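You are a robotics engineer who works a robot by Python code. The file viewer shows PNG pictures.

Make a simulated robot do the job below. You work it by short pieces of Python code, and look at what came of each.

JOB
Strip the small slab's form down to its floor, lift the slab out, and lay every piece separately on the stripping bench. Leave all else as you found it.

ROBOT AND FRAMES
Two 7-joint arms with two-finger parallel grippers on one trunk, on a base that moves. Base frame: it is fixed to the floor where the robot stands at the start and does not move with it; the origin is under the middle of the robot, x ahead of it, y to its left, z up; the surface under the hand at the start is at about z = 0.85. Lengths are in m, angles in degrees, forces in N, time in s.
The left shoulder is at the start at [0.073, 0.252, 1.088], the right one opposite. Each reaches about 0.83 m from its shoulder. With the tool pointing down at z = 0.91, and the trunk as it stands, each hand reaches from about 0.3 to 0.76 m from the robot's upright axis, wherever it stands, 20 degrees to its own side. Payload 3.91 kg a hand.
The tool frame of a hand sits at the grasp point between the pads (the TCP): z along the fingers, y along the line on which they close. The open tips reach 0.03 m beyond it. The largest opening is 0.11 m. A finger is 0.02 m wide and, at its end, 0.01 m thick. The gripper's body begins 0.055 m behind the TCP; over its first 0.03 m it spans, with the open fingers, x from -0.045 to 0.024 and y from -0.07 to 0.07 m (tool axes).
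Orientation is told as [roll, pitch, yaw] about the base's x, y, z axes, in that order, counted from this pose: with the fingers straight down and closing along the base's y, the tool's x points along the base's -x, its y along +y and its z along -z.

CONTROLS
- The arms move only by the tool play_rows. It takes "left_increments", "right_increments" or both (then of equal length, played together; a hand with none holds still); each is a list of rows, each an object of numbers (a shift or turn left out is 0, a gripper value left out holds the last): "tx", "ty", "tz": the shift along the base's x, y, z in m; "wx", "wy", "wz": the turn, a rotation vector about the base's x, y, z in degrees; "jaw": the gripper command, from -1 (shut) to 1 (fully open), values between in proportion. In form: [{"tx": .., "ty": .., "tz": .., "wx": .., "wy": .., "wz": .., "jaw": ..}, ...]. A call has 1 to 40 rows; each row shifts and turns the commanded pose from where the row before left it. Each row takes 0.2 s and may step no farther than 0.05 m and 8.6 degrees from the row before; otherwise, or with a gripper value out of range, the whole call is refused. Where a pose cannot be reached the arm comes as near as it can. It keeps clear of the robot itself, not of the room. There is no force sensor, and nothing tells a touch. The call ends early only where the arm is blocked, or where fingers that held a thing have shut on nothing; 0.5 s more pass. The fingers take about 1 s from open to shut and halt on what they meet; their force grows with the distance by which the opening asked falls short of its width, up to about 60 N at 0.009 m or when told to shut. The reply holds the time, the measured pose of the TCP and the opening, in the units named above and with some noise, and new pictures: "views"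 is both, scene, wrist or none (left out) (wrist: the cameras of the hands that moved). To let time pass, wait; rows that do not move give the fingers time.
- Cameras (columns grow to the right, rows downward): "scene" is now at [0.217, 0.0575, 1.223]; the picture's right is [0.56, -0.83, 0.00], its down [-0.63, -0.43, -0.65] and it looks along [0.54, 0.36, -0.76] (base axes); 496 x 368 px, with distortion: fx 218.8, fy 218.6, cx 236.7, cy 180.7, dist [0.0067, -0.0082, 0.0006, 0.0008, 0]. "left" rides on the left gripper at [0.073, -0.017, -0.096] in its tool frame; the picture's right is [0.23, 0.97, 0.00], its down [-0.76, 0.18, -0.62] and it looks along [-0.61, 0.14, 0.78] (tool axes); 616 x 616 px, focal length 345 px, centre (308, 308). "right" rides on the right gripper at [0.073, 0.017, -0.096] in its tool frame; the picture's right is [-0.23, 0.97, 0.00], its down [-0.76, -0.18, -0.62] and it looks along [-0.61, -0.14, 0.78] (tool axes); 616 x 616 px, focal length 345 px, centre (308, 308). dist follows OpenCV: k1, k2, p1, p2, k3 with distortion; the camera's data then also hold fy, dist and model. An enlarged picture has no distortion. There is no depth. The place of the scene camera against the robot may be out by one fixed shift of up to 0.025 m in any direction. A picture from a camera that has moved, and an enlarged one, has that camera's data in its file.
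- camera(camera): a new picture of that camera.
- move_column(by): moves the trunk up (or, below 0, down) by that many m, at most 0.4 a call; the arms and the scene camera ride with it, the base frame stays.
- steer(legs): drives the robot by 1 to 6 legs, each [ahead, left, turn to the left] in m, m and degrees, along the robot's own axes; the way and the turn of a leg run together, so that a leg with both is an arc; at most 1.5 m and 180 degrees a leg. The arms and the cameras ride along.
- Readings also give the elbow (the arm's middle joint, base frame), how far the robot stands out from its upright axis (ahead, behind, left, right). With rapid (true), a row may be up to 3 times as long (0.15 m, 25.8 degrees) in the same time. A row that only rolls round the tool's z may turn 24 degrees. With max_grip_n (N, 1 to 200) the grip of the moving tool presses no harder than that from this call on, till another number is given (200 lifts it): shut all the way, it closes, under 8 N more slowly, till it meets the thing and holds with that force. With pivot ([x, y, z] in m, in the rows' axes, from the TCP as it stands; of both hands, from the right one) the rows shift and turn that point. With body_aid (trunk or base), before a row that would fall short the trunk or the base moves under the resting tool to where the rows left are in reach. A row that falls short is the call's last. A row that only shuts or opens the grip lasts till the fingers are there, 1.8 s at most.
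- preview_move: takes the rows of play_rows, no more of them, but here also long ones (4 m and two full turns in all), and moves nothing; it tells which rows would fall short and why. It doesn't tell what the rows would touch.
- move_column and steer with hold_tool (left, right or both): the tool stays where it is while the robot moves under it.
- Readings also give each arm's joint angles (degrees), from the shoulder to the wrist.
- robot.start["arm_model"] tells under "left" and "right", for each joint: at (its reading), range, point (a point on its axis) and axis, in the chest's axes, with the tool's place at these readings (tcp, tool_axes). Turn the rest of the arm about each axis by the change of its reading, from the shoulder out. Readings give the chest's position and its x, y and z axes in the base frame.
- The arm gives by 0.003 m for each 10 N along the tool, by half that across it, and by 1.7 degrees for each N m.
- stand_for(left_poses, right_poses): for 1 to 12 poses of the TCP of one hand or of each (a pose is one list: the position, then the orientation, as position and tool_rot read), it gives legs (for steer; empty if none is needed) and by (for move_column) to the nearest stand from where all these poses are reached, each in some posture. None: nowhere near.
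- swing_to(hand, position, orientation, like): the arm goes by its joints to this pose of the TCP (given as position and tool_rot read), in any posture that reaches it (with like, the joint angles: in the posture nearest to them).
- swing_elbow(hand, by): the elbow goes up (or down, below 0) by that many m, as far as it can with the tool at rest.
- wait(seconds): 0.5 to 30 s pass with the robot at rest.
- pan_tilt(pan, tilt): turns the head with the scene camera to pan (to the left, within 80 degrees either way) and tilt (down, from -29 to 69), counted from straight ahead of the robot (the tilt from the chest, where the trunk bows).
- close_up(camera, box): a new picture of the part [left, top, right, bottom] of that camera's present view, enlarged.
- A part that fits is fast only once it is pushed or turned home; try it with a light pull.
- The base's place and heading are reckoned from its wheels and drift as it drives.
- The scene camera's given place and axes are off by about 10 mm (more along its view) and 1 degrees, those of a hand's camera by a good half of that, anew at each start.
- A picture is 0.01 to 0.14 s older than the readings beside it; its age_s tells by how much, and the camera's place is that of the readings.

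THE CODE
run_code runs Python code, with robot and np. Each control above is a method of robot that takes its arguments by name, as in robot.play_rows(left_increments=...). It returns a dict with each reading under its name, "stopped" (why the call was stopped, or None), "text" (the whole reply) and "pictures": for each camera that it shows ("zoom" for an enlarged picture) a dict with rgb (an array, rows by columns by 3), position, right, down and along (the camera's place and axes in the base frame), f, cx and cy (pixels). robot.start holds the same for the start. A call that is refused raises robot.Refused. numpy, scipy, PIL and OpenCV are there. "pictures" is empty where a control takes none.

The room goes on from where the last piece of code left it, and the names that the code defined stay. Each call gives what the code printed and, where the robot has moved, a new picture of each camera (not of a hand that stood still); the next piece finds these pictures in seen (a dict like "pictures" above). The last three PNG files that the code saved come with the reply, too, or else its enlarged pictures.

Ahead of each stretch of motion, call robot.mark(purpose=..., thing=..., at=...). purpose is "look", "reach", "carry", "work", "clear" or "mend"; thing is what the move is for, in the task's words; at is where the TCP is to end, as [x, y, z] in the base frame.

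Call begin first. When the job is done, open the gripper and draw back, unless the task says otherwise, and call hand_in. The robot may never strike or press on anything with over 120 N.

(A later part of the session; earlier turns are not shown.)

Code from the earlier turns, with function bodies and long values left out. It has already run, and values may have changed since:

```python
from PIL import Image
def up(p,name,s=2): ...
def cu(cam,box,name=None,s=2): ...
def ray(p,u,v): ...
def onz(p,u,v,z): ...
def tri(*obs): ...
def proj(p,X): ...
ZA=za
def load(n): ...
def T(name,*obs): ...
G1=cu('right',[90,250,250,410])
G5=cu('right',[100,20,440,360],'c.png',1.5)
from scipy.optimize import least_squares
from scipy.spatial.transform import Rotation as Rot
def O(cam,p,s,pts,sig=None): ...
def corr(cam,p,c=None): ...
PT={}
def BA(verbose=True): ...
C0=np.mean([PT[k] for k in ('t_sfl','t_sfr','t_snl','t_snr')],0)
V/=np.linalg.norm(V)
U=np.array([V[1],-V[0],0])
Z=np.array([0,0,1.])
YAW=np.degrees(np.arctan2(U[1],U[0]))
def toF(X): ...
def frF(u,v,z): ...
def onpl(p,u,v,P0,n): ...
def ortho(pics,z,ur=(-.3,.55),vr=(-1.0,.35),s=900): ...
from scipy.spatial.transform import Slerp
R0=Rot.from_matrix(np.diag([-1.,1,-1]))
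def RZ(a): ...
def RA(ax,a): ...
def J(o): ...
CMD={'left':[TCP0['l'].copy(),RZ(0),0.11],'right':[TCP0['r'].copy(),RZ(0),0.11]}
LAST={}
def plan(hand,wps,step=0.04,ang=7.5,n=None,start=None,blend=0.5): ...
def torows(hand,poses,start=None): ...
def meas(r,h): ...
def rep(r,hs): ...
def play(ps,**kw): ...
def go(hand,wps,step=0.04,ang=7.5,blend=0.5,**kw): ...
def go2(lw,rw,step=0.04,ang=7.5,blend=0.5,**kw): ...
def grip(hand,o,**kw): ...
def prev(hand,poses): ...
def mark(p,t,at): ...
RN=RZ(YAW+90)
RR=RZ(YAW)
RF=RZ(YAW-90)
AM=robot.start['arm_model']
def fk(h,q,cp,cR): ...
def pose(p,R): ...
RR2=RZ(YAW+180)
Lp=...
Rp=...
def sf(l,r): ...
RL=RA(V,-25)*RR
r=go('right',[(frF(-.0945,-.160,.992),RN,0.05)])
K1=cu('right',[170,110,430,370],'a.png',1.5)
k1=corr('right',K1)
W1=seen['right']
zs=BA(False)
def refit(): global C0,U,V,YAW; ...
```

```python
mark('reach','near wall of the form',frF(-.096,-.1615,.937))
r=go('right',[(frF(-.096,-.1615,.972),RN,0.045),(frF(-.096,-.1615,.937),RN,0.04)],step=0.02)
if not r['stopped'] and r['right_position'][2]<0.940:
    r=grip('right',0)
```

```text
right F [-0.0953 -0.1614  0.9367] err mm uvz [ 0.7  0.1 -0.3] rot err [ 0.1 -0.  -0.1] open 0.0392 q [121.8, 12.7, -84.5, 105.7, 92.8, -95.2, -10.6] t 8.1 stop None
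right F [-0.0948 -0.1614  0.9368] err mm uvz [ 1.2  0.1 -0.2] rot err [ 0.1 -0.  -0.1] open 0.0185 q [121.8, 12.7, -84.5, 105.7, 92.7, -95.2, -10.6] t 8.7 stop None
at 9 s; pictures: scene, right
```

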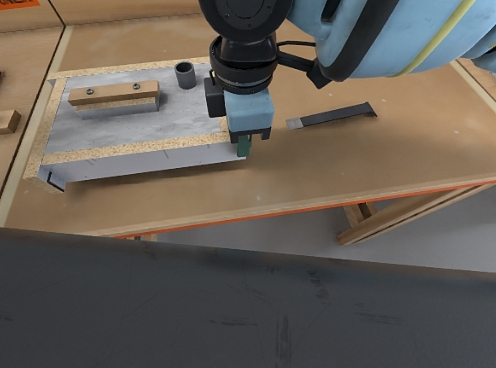

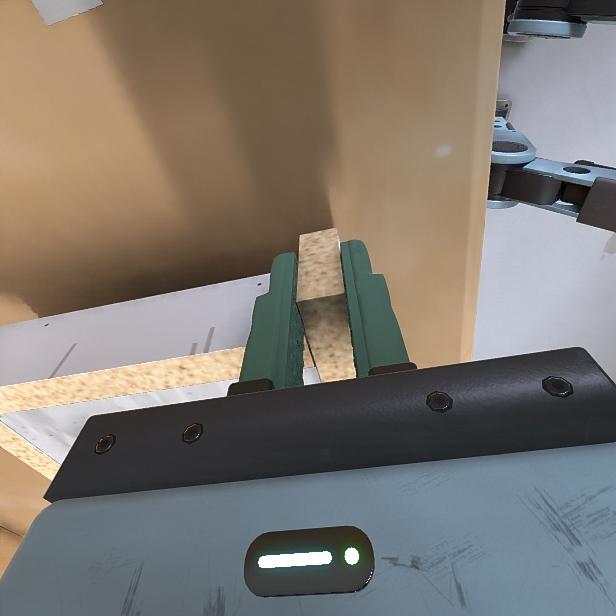

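```python
B0=cu('scene',[10,30,270,225])
mark('work','near wall of the form',frF(-.103,-.1615,.937))
r=go('right',[(frF(-.103,-.1615,.937),RN,0)],step=0.003)
B1=cu('scene',[10,30,270,225],'a.png')
d=np.abs(B0['rgb'].astype(int)-B1['rgb']).clip(0,63).astype(np.uint8)*4;Image.fromarray(d).save('b.png')
```

```text
right F [-0.095  -0.1614  0.9368] err mm uvz [ 8.   0.1 -0.2] rot err [-0.  -0.1 -0.2] open 0.0185 q [121.8, 12.9, -84.4, 106.1, 92.7, -95.3, -10.2] t 9.8 stop None
at 10 s; pictures: scene, a.png, b.png
```

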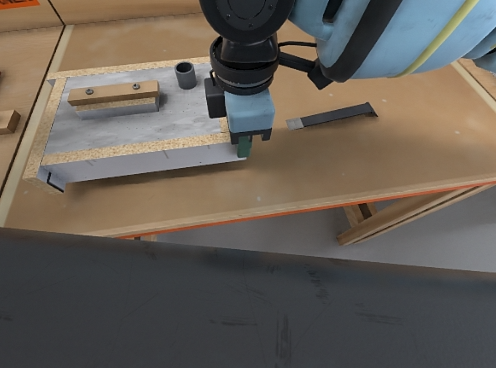

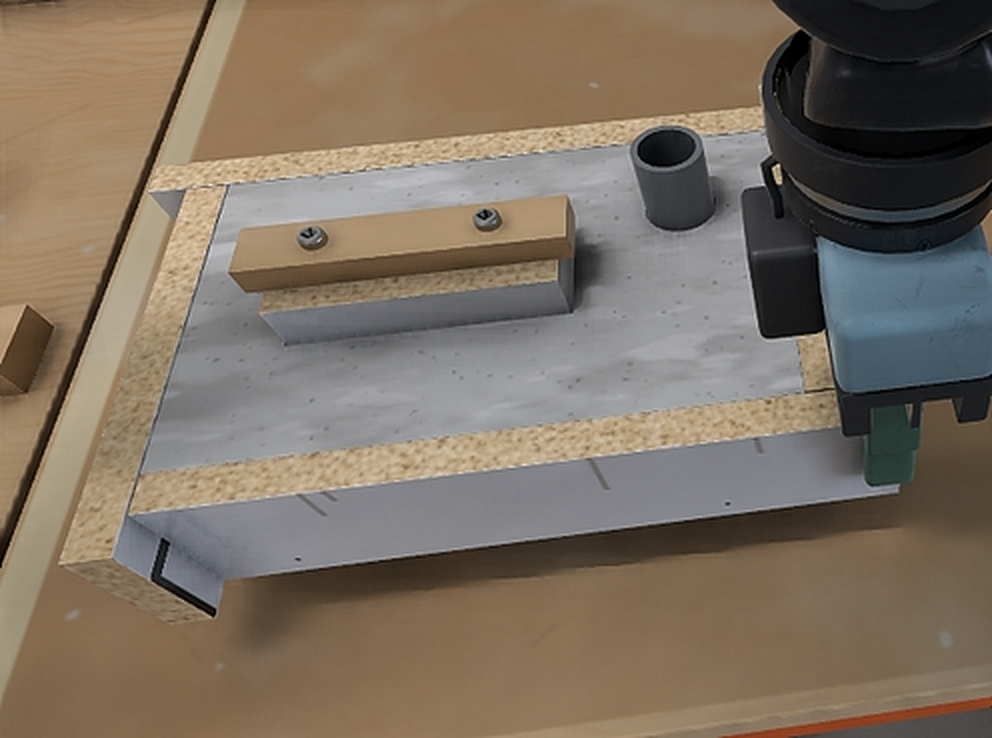

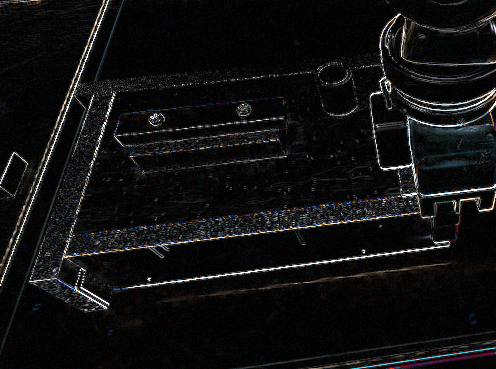

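```python
mark('work','near wall of the form',frF(-.1065,-.1615,.937))
r=go('right',[(frF(-.1065,-.1615,.937),RN,0)],step=0.002)
print(r['chest position'],r['robot x, y, heading'])
B2=cu('right',[230,210,410,390],'a.png',1.5)
```

```text
right F [-0.095  -0.1614  0.9368] err mm uvz [11.5  0.1 -0.2] rot err [-0.  -0.2 -0.2] open 0.0185 q [121.8, 13.0, -84.3, 106.4, 92.6, -95.3, -9.9] t 10.7 stop None
[0.0577, 0.0019, 1.0987] [-0.0013, 0.0014, 0.1]
at 11 s; pictures: scene, a.png
```

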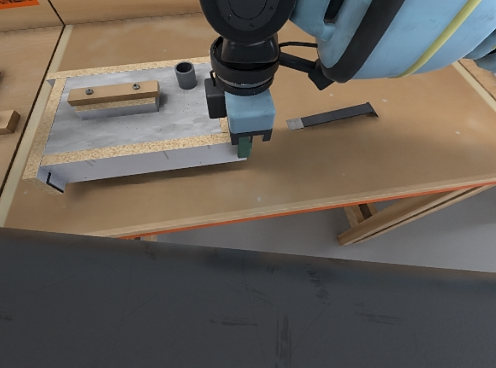

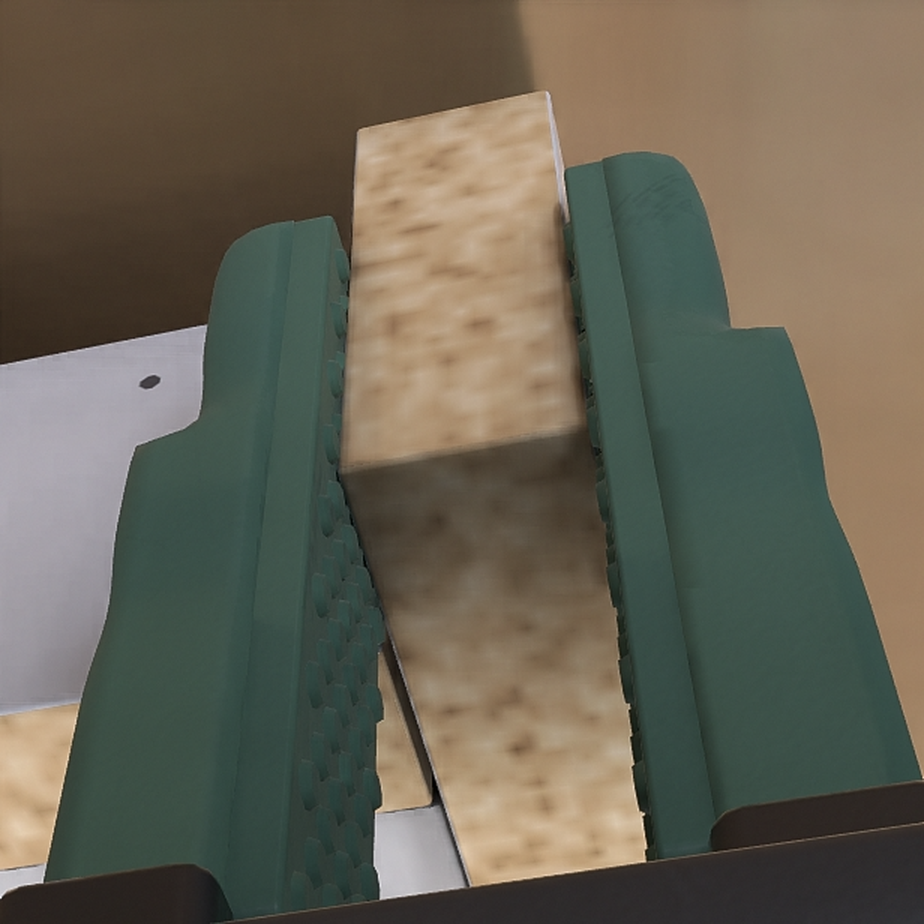

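```python
mark('work','near wall of the form',frF(-.110,-.1615,.937))
r=go('right',[(frF(-.110,-.1615,.937),RN,0)],step=0.001)
print(r['chest position'],r['robot x, y, heading'])
B3=cu('right',[230,210,410,390],'a.png',1.5)
```

```text
right F [-0.0951 -0.1613  0.9368] err mm uvz [14.9  0.2 -0.2] rot err [-0.  -0.2 -0.2] open 0.0185 q [121.8, 13.0, -84.2, 106.7, 92.5, -95.3, -9.7] t 12.0 stop None
[0.0588, 0.0003, 1.0983] [-0.0014, 0.0013, 0.1]
at 12 s; pictures: scene, a.png
```

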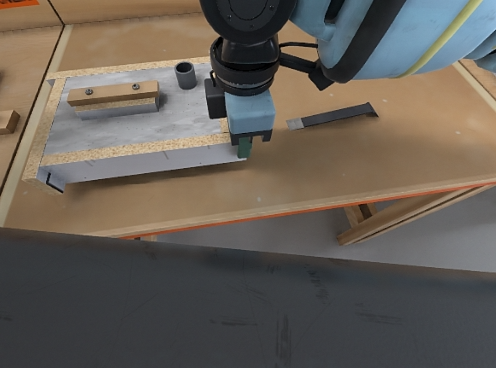

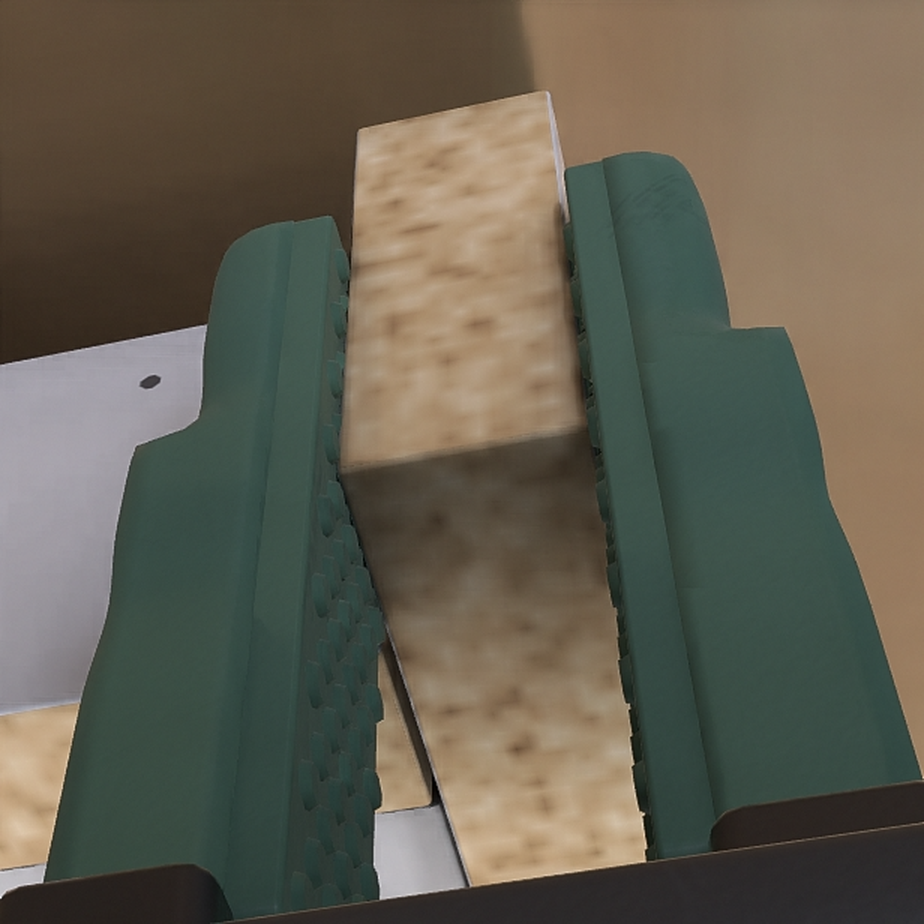

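```python
mark('clear','near wall of the form',frF(-.0955,-.1615,.937))
r=go('right',[(frF(-.0955,-.1615,.937),RN,0)],step=0.01)
r=grip('right',0.06)
B4=cu('right',[250,230,400,380],'a.png',1.5)
B5=cu('right',[0,230,260,490],'b.png',1.5)
B6=cu('left',[180,250,284,354],'c.png',1.5)
```

```text
right F [-0.0949 -0.1614  0.9368] err mm uvz [ 0.6  0.1 -0.2] rot err [-0.  -0.2 -0.2] open 0.0185 q [121.6, 12.7, -84.3, 105.6, 92.4, -95.3, -10.6] t 13.0 stop None
right F [-0.0942 -0.1621  0.938 ] err mm uvz [ 1.3 -0.6  1. ] rot err [-0.  -0.2 -0.2] open 0.0603 q [121.6, 12.7, -84.3, 105.7, 92.4, -95.4, -10.5] t 13.7 stop None
at 14 s; pictures: scene, right, left, a.png, b.png, c.png
```

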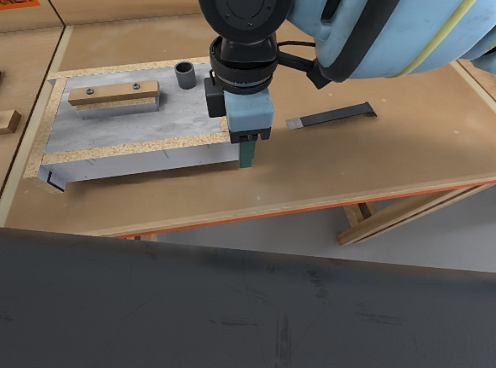

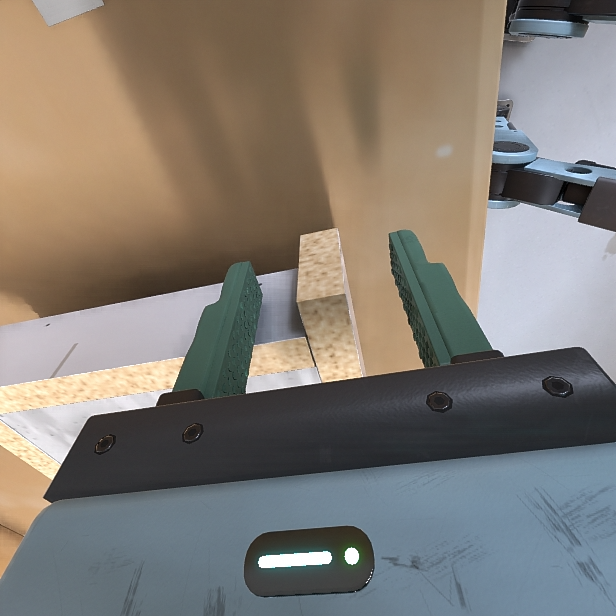

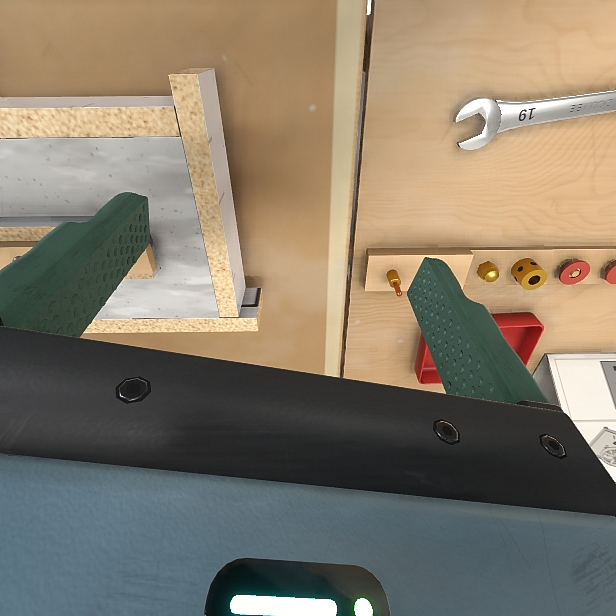

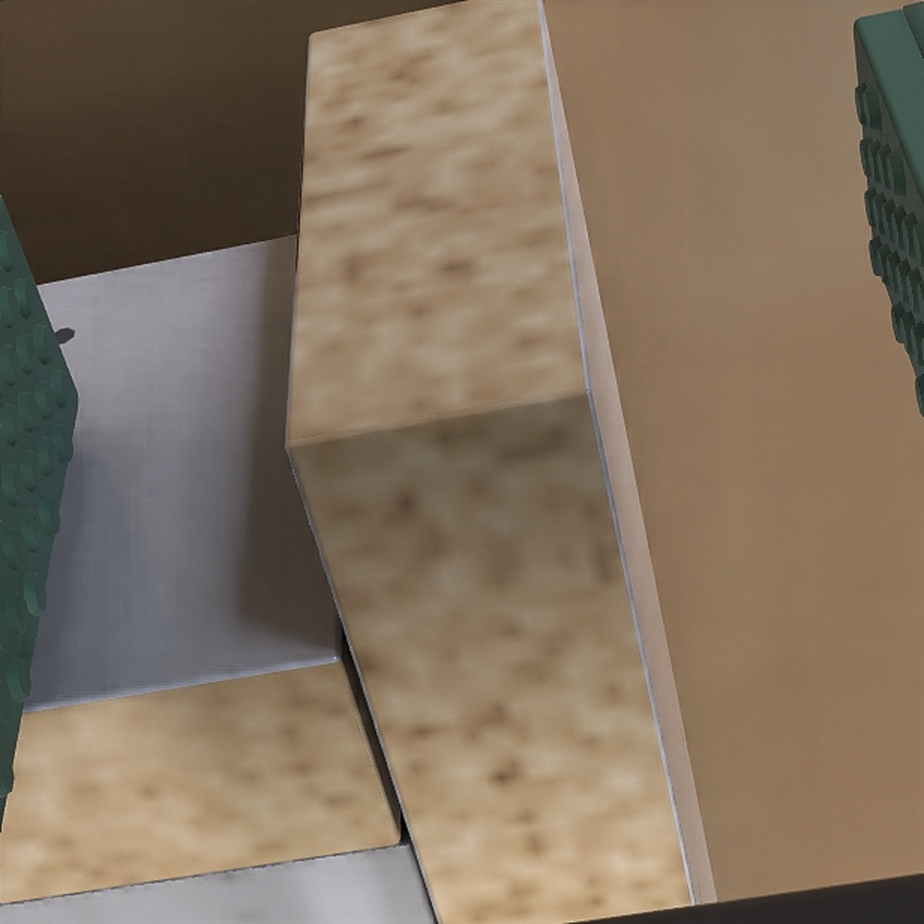

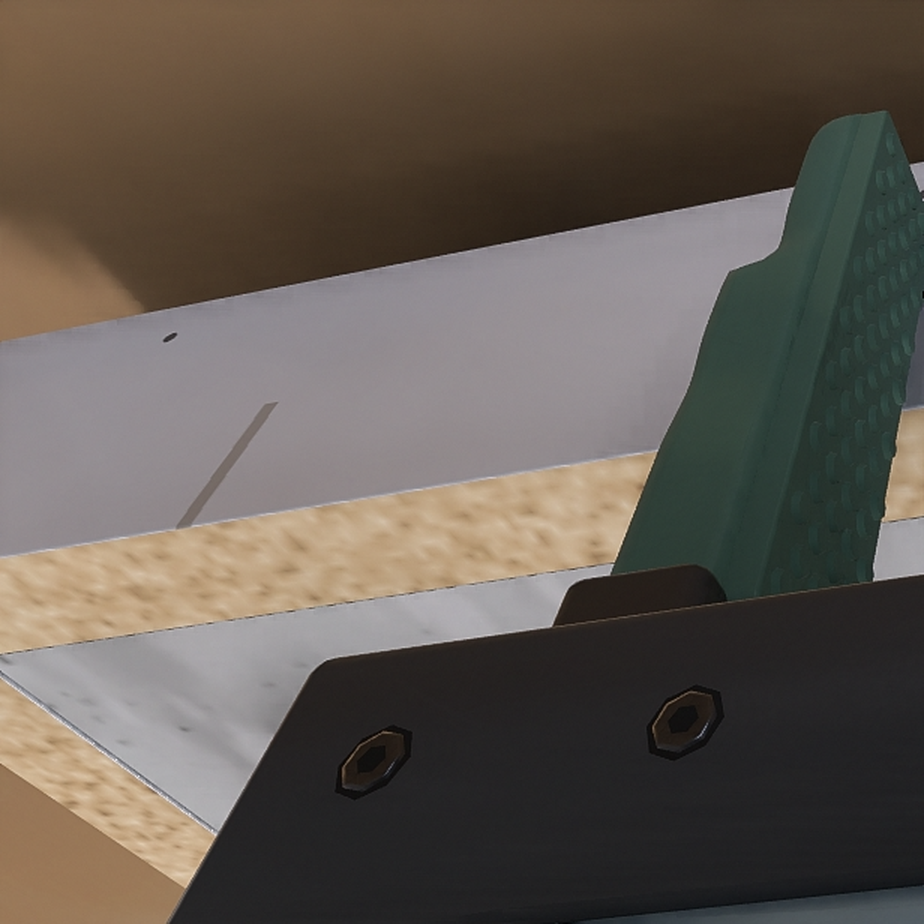

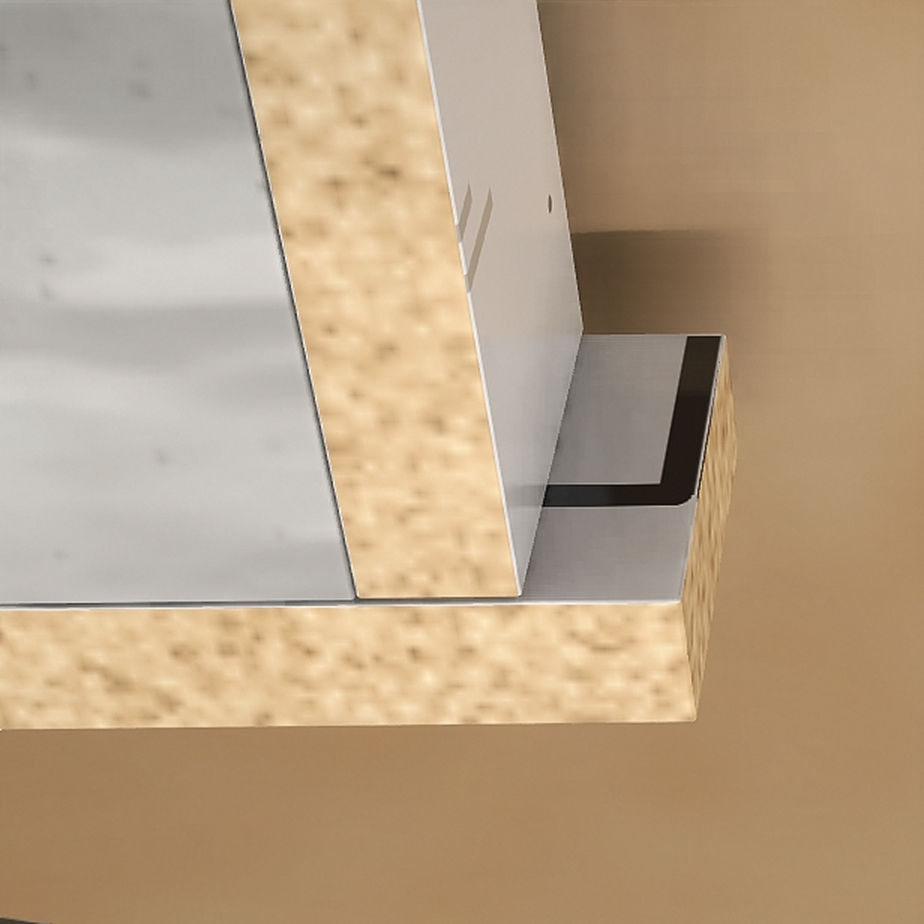

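```python
P1=cu('scene',[270,95,350,155],'a.png',2.5)
P2=cu('scene',[325,80,405,140],'b.png',2.5)
P3=cu('right',[15,0,119,104],'c.png',1.5)
```

```text
at 14 s; pictures: a.png, b.png, c.png
```

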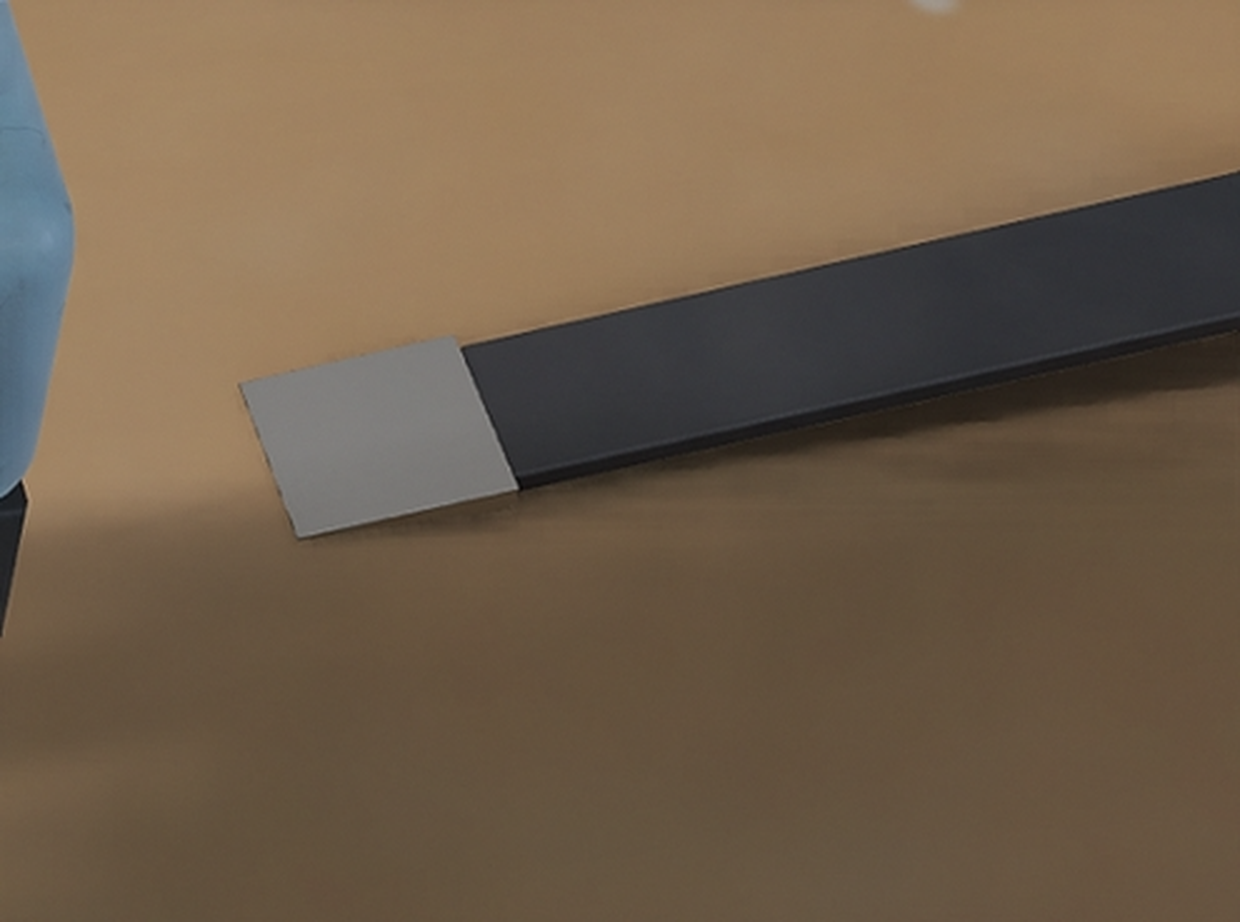

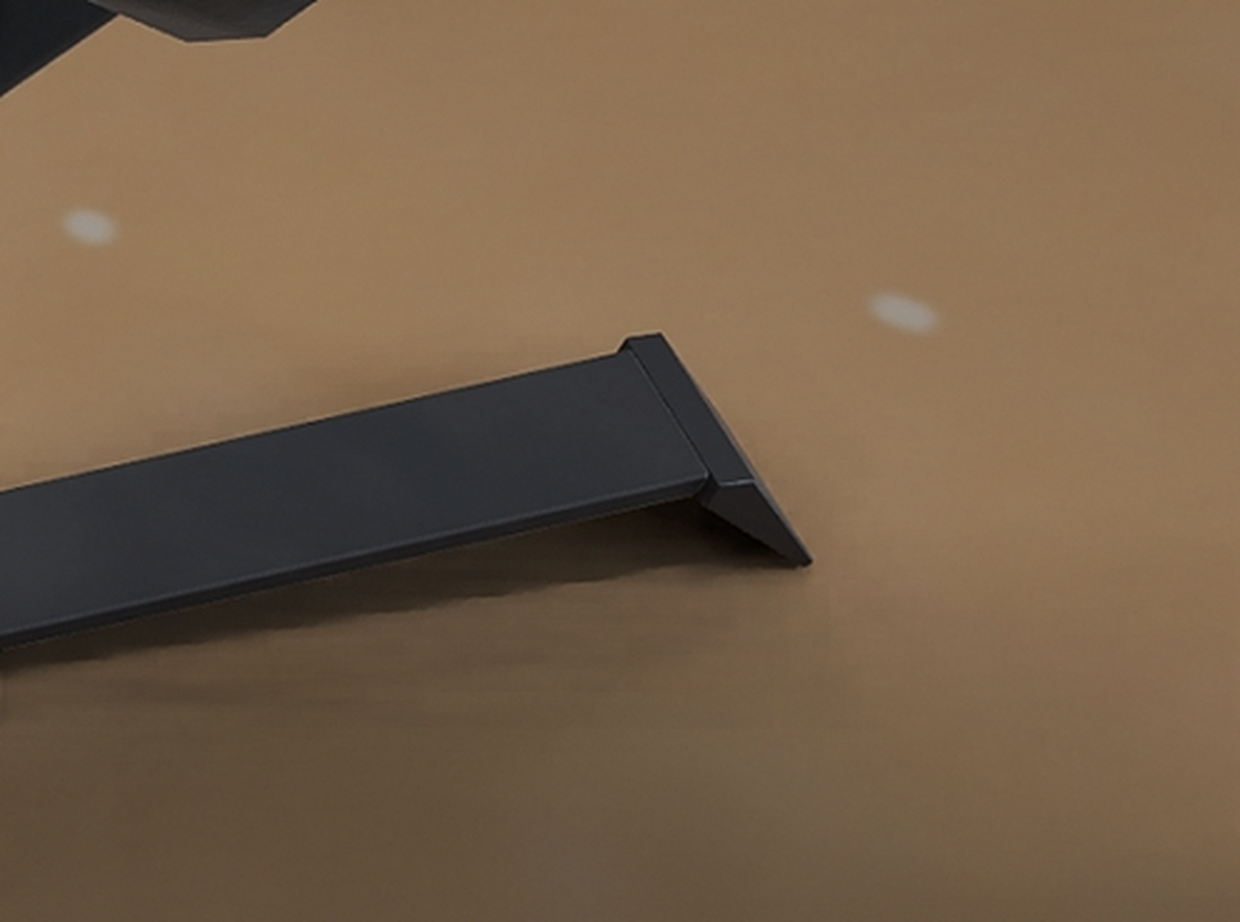

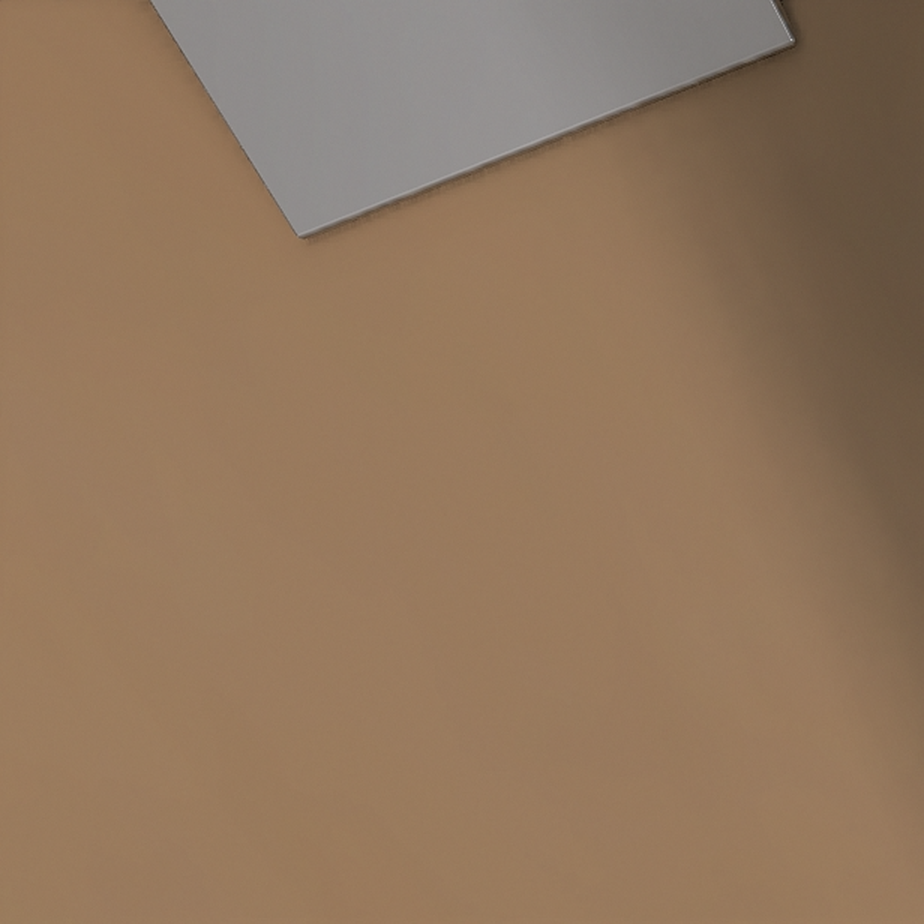

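```python
def TC(name,*obs):
    X,e=tri(*[(corr(c,p),(u+.5)/s-.5,(v+.5)/s-.5) for c,p,u,v,s in obs]); print(name,toF(X),e); return X
b1=TC('tip far',('scene',P1,239,384,2.5),('right',G5,463,612,1.5),('right',P3,300,237,1.5))
b2=TC('tip near',('scene',P1,299,540,2.5),('right',G5,429,563,1.5),('right',P3,795,42,1.5))
b3=TC('root far',('scene',P1,453,336,2.5),('right',G5,406,644,1.5))
b4=TC('root near',('scene',P1,519,490,2.5),('right',G5,370,596,1.5))
b5=TC('end near top',('scene',P2,706,473,2.5),('right',G1,221,166,1),('scene',ZA,718,234,2))
b6=TC('hook far top',('scene',P2,661,333,2.5),('right',G1,260,225,1),('scene',ZA,671,176,2))
b7=TC('hook tip near',('scene',P2,810,564,2.5),('right',G1,180,157,1),('scene',ZA,786,246,2))
p2=corr('scene',P2);p1=corr('scene',P1)
for z in (.862,.866,.870): print(z,toF(onz(p2,706/2.5,473/2.5,z)),toF(onz(p2,619/2.5,352/2.5,z)))
for z in (.850,.852,.854): print(z,toF(onz(p1,513/2.5,476/2.5,z)),toF(onz(p1,461/2.5,348/2.5,z)))
```

```text
tip far [ 0.0004 -0.2713  0.8509] [0.0007, 0.0001, 0.0007]
tip near [-0.0262 -0.2727  0.8493] [0.0009, 0.0002, 0.0008]
root far [ 0.0019 -0.3021  0.8529] [0.0001, 0.0001]
root near [-0.0252 -0.3035  0.8519] [0.0001, 0.0001]
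end near top [-0.0176 -0.4445  0.866 ] [0.0008, 0.0005, 0.0007]
hook far top [ 0.0073 -0.449   0.8671] [0.0006, 0.0002, 0.0007]
hook tip near [-0.0203 -0.4687  0.8487] [0.0003, 0.0002, 0.0005]
0.862 [-0.0133 -0.4493  0.862 ] [ 0.0101 -0.4473  0.862 ]
0.866 [-0.0168 -0.4455  0.866 ] [ 0.0064 -0.4434  0.866 ]
0.87 [-0.0203 -0.4416  0.87  ] [ 0.0026 -0.4396  0.87  ]
0.85 [-0.0213 -0.3046  0.85  ] [ 0.002  -0.3042  0.85  ]
0.852 [-0.023  -0.3035  0.852 ] [ 0.0002 -0.3032  0.852 ]
0.854 [-0.0246 -0.3025  0.854 ] [-0.0015 -0.3021  0.854 ]
at 14 s; pictures: none, as the robot has not moved
```

```python
def unit(v): v=np.array(v,float);return v/np.linalg.norm(v)
def dF(u,v,z): return u*U+v*V+z*Z
BT=frF(-.0125,-.272,.849);BE=frF(-.0052,-.4445,.8643)
a0=unit(BT-BE);n0=unit(Z-(Z@a0)*a0);LAM=np.radians(45)
def Rtool(x,z):
    return Rot.from_matrix(np.column_stack([x,np.cross(z,x),z]))*R0.inv()
def axes(R): return (R*R0).as_matrix()
def Rbar(a,n): return Rtool(-(np.cos(LAM)*a+np.sin(LAM)*n),np.sin(LAM)*a-np.cos(LAM)*n)
RB=Rbar(a0,n0);zB=axes(RB)[:,2];PB=BT-0.135*a0-0.0236*zB
TIP_T=axes(RB).T@(BT-PB);print(toF(PB),TIP_T,RB.as_euler('xyz',degrees=True))
def barpose(tip,a,n):
    R=Rbar(a,n);return np.array(tip)-axes(R)@TIP_T,R
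def ik(h,P,R,q0,cp=cp,cR=cR):
    lo,hi=np.array(AM[h]['range']).T;A=axes(R)
    def f(q):
        p,a,_=fk(h,q,cp,cR);return np.r_[(p-P)*1000,np.degrees(Rot.from_matrix(a@A.T).as_rotvec())*3,(q-q0)*0.01]
    s=least_squares(f,np.clip(q0,lo+.1,hi-.1),bounds=(lo,hi));return s.x.round(0),round(float(np.linalg.norm(s.fun[:6])),1),toF(fk(h,s.x,cp,cR)[2][3])
e=np.radians(30)
PN,RNp=barpose(frF(-.078,-.161,.921),dF(0,np.cos(e),-np.sin(e)),-U)
q=np.array(LAST['right_joint angles'])
for P,R in ((PB,RB),(PN,RNp)):
    o=ik('right',P,R,q);print(o);q=o[0]
prev('right',[(frF(-.085,-.22,.95),RN),(PB-.05*zB,RB),(PB,RB),(PB+.09*Z,RB),(PN-.05*V,RNp),(PN,RNp),(PN-.04*U,RZ(-15)*RNp)])
```

```text
[-0.0062 -0.4215  0.879 ] [-0.0955  0.      0.1191] [  0.     -39.9359 106.2269]
(array([ 99.,  44., -64.,  77., 111., -86., -76.]), 0.0, array([-0.3041, -0.597 ,  1.0017]))
(array([ 78.,  60., -47., 140.,  57., -41., -88.]), 0.0, array([-0.4142, -0.6399,  0.9775]))
right hand would fall short: row 7 (row 7: joint 4 at its end (1 is at the shoulder); short by 0.031 m and 12.0 degrees; the last pose is in reach with the trunk moved by 0.1 m; with body_aid the robot looks for a place from which the rows are in reach)
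at 14 s; pictures: scene
```

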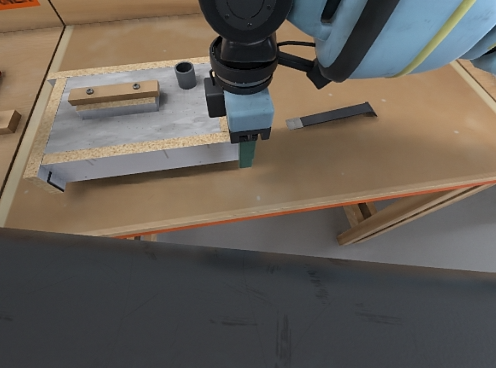

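```python
mark('reach','pry bar',PB)
r=go('right',[(frF(-.092,-.20,.94),RN,.06),(PB-.04*zB,RB,.05)])
Q1=cu('right',[190,130,450,390],'a.png',1.5)
q1=corr('right',Q1)
for n,X in (('tip',BT),('b1',b1),('b2',b2),('b3',b3),('b4',b4),('b5',b5),('G',BT-.135*a0)): print(n,proj(q1,X)*1.5,proj(corr('right',robot.camera(camera='right')['pictures']['right']),X))
```

```text
right F [-0.0052 -0.449   0.9097] err mm uvz [-0.1 -1.8  0. ] rot err [ 0.2 -0.1  0.1] open 0.0513 q [104.6, 45.6, -68.5, 74.2, 116.0, -88.7, -78.7] t 16.1 stop None
tip [526.5125 523.5106] [338.1374 277.3205]
b1 [478.6226 539.6681] [324.663  281.8666]
b2 [579.6547 514.6635] [353.0896 274.8312]
b3 [462.1175 515.4362] [320.0191 275.0486]
b4 [575.9921 489.2645] [352.0591 267.6849]
b5 [517.9901 260.3544] [335.7395 203.2783]
G [456.1763 364.8133] [318.3474 232.6691]
at 16 s; pictures: scene, right, a.png
```

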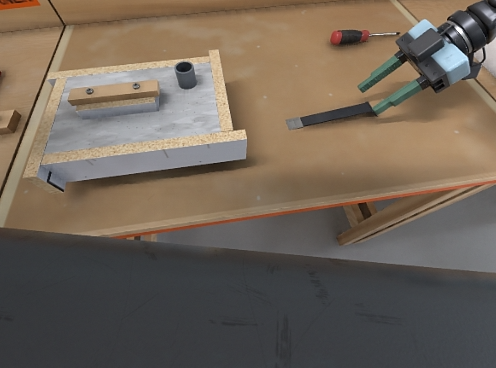

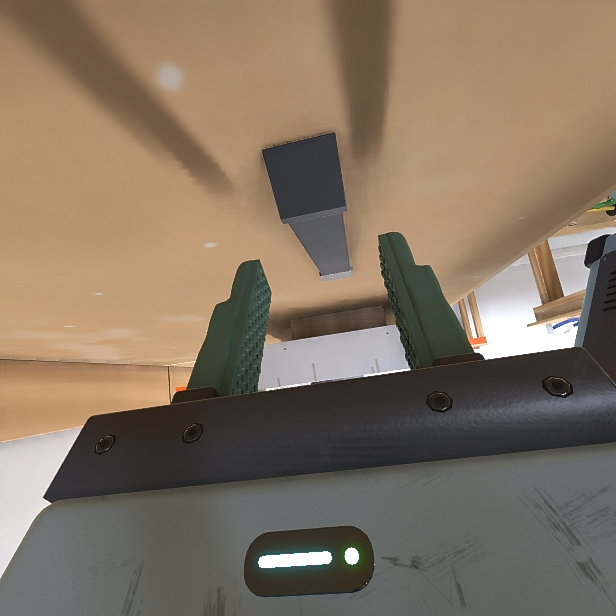

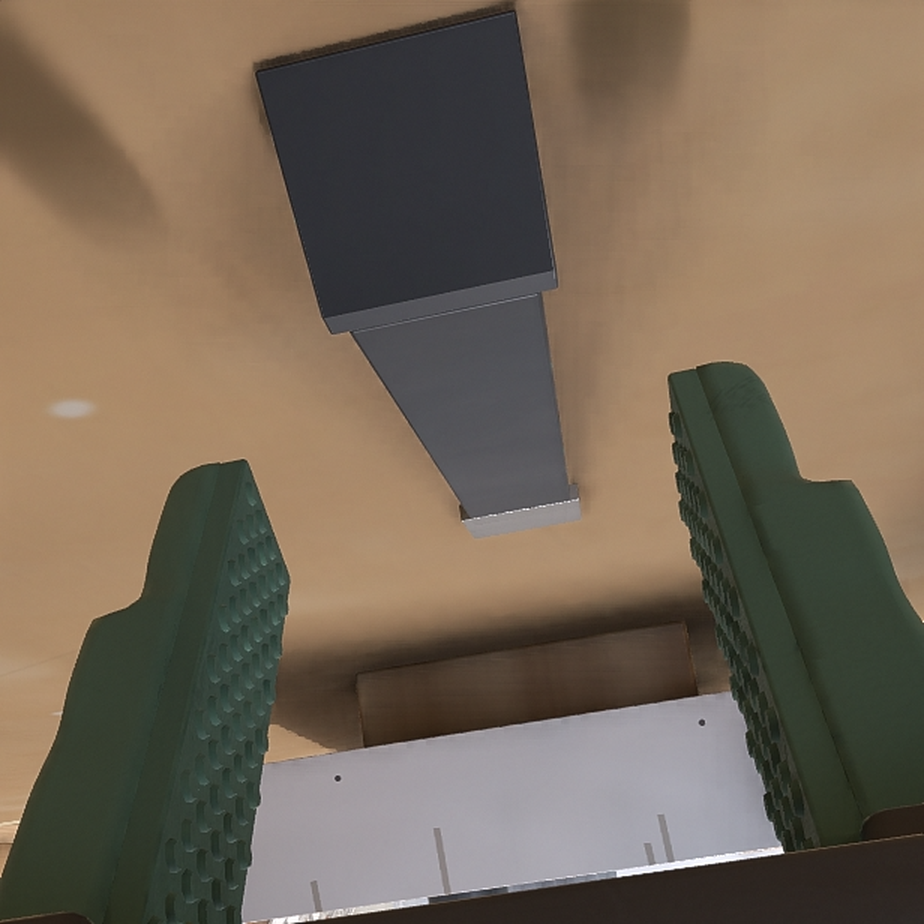

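```python
r=go('right',[(PB,RB,.04)],step=0.02)
r=grip('right',0)
PBm,RBm=meas(r,'right')
Q2=cu('scene',[310,40,450,145],'a.png',2)
```

```text
right F [-0.0033 -0.4226  0.8785] err mm uvz [ 2.9 -1.1 -0.5] rot err [ 0.2 -0.1  0.1] open 0.0412 q [101.2, 44.2, -68.9, 76.8, 113.9, -84.4, -77.5] t 17.2 stop None
right F [-0.0049 -0.4222  0.8794] err mm uvz [ 1.3 -0.7  0.4] rot err [0.2 0.  0.2] open 0.0232 q [101.2, 44.2, -68.9, 76.8, 113.9, -84.5, -77.5] t 18.0 stop None
at 18 s; pictures: scene, right, a.png
```

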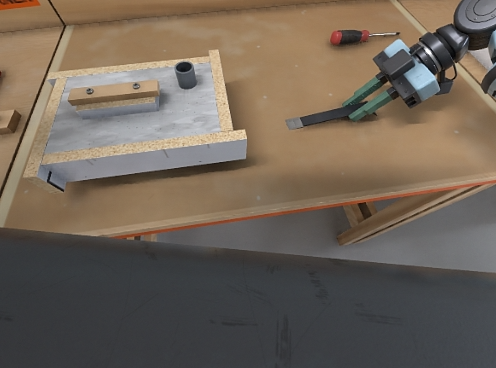

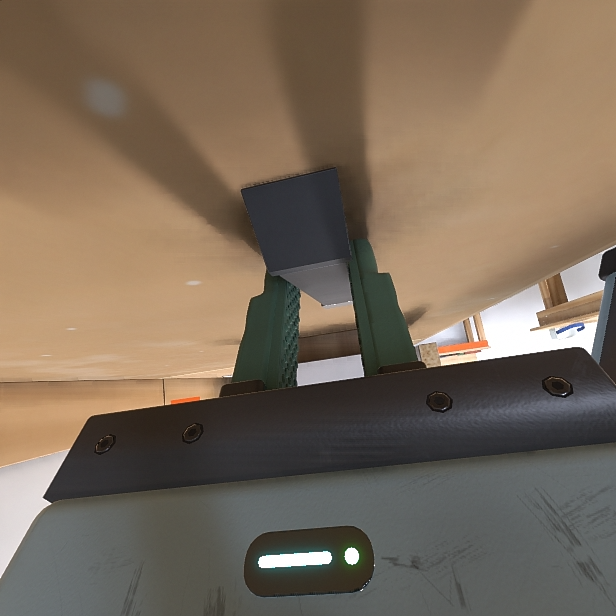

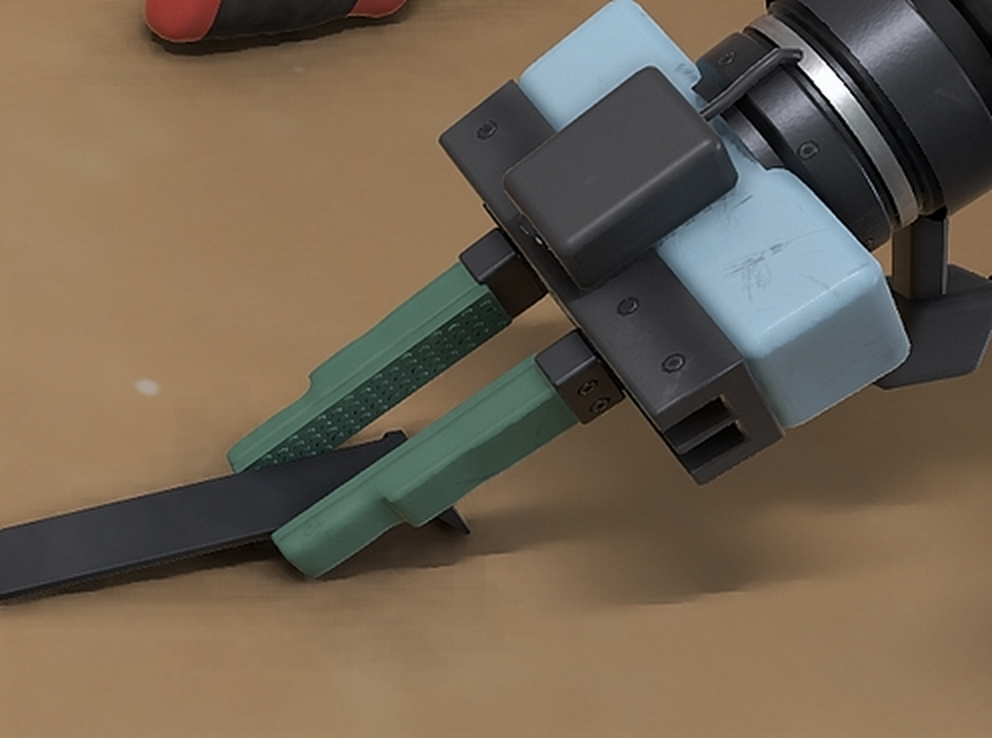

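```python
def tipof(h,T): return CMD[h][0]+axes(CMD[h][1])@T
def plant(h,T,wps,step=0.03,ang=7.5,blend=0.5,n=None):
    ps=plan(h,wps,step,ang,n,start=[tipof(h,T),CMD[h][1],CMD[h][2]],blend=blend)
    return [(p-axes(R)@T,R,o) for p,R,o in ps]
def gotip(wps,h='right',step=0.03,ang=7.5,blend=0.5,**kw): return play({h:plant(h,TIP_T,wps,step,ang,blend)},**kw)
def prevp(h,ps):
    r=robot.preview_move(**{h+'_increments':torows(h,ps[:40])});print(len(ps),r['text']);return r
def slerp(R1,R2,t): return Slerp([0,1],Rot.concatenate([R1,R2]))(t)
def Rjoint(ain,n,tilt):
    """blade along ain in the joint's plane, flat normal n; tilt>0 swings the handle toward +n"""
    t=np.radians(tilt);ain=unit(ain)
    return Rbar(ain*np.cos(t)-n*np.sin(t),n*np.cos(t)+ain*np.sin(t))
e=np.radians(35);aN=dF(0,np.cos(e),-np.sin(e))
RJ=Rjoint(aN,-U,-5)
ps=plant('right',TIP_T,[(BT+.04*Z,RB),(frF(-.07,-.20,.935),RJ),(frF(-.079,-.165,.921),RJ,None,.02)])
print(min(p[0][2] for p in ps));prevp('right',ps)
mark('carry','pry bar',ps[-1][0])
r=play({'right':ps})
Q3=cu('right',[270,240,400,370],'a.png',1.5)
Q4=cu('scene',[205,100,305,175],'b.png',2)
```

```text
0.8830111669355962
18 every row is in reach
right F [-0.0808 -0.289   1.0083] err mm uvz [ 1.6  1.  -0.2] rot err [ 0.2 -0.1  0.2] open 0.0232 q [94.6, 60.6, -59.9, 135.7, 68.4, -41.7, -94.9] t 22.1 stop None
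at 22 s; pictures: scene, right, a.png, b.png
```

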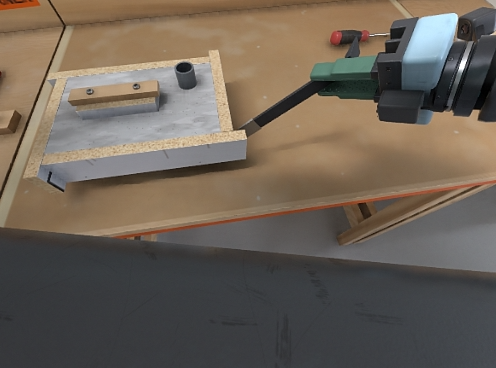

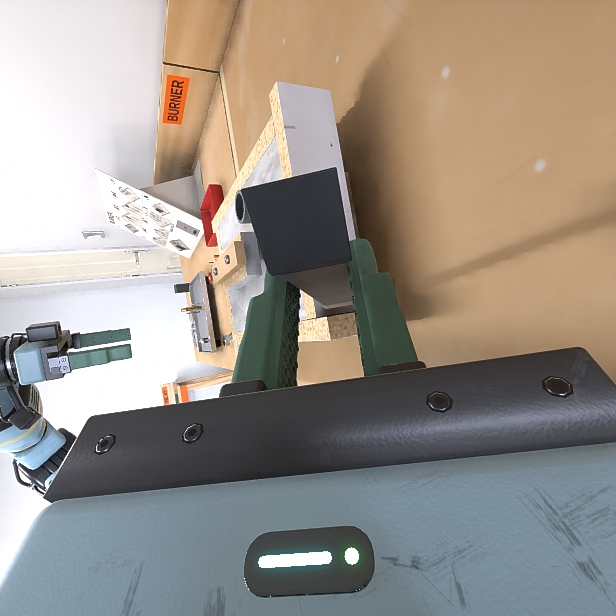

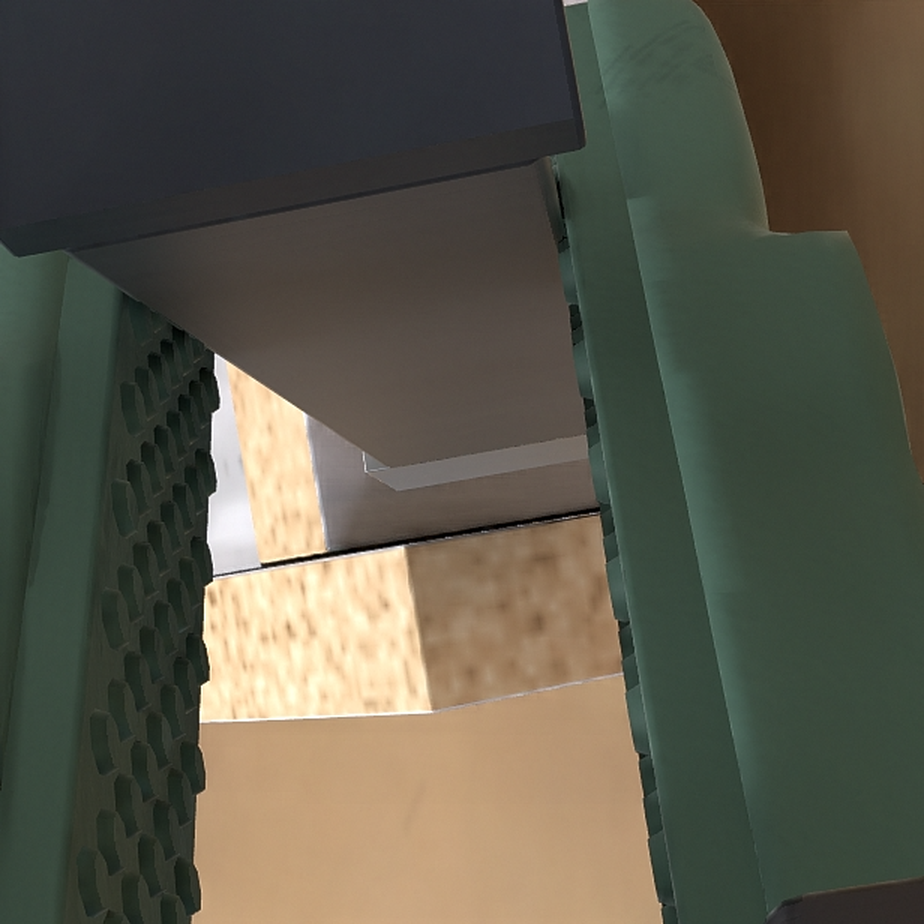

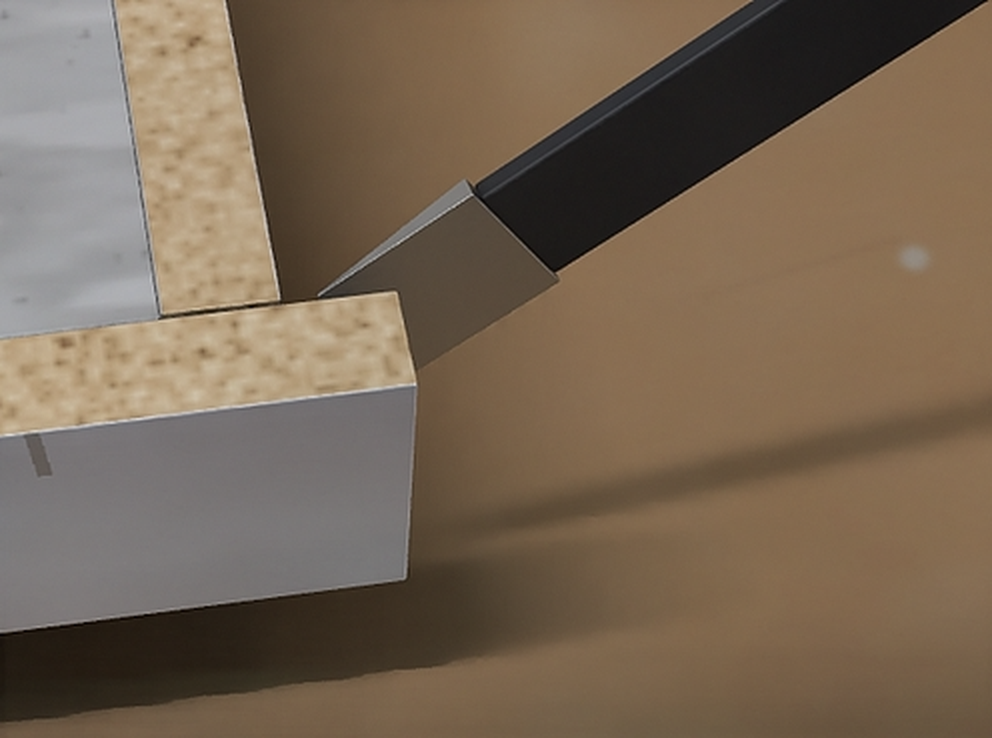

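```python
x1=TC('tip upper',('scene',Q4,318,295,2),('right',Q3,396,490,1.5))
x2=TC('root upper',('scene',Q4,472,193,2),('right',Q3,366,470,1.5))
x3=TC('R corner',('scene',Q4,279,300,2),('right',Q3,328,551,1.5))
x4=TC('ear inner',('scene',Q4,397,291,2),('right',Q3,407,546,1.5))
x5=TC('ear outer',('scene',Q4,416,384,2),('right',Q3,431,712,1.5))
p,R=meas(LAST,'right');A=axes(R)
print('tip upper in tool',A.T@(x1-p),'root',A.T@(x2-p),TIP_T)
```

```text
tip upper [-0.0786 -0.1563  0.9332] [0.0016, 0.0016]
root upper [-0.0766 -0.1808  0.9499] [0.0016, 0.0016]
R corner [-0.0843 -0.1493  0.9397] [0.0016, 0.0016]
ear inner [-0.0852 -0.1679  0.9394] [0.0015, 0.0015]
ear outer [-0.1039 -0.1675  0.9397] [0.0016, 0.0016]
tip upper in tool [-0.0957 -0.0141  0.1179] root [-0.0751 -0.0138  0.0964] [-0.0955  0.      0.1191]
at 22 s; pictures: none, as the robot has not moved
```

```python
t1=frF(-.0873,-.1645,.922);t2=t1+0.019*aN
mark('work','near wall of the form',t2-axes(RJ)@TIP_T)
r=gotip([(t1,RJ),(t2,RJ)],step=0.004)
Q3=cu('right',[270,240,400,370],'a.png',1.5)
Q4=cu('scene',[205,100,305,175],'b.png',2)
```

```text
right F [-0.0888 -0.2804  1.0006] err mm uvz [ 1.9 -6.5  2. ] rot err [ 0.6 -0.6 -0.3] open 0.0232 q [92.6, 59.7, -59.8, 137.9, 62.7, -42.1, -90.6] t 23.9 stop None
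at 24 s; pictures: scene, right, a.png, b.png
```

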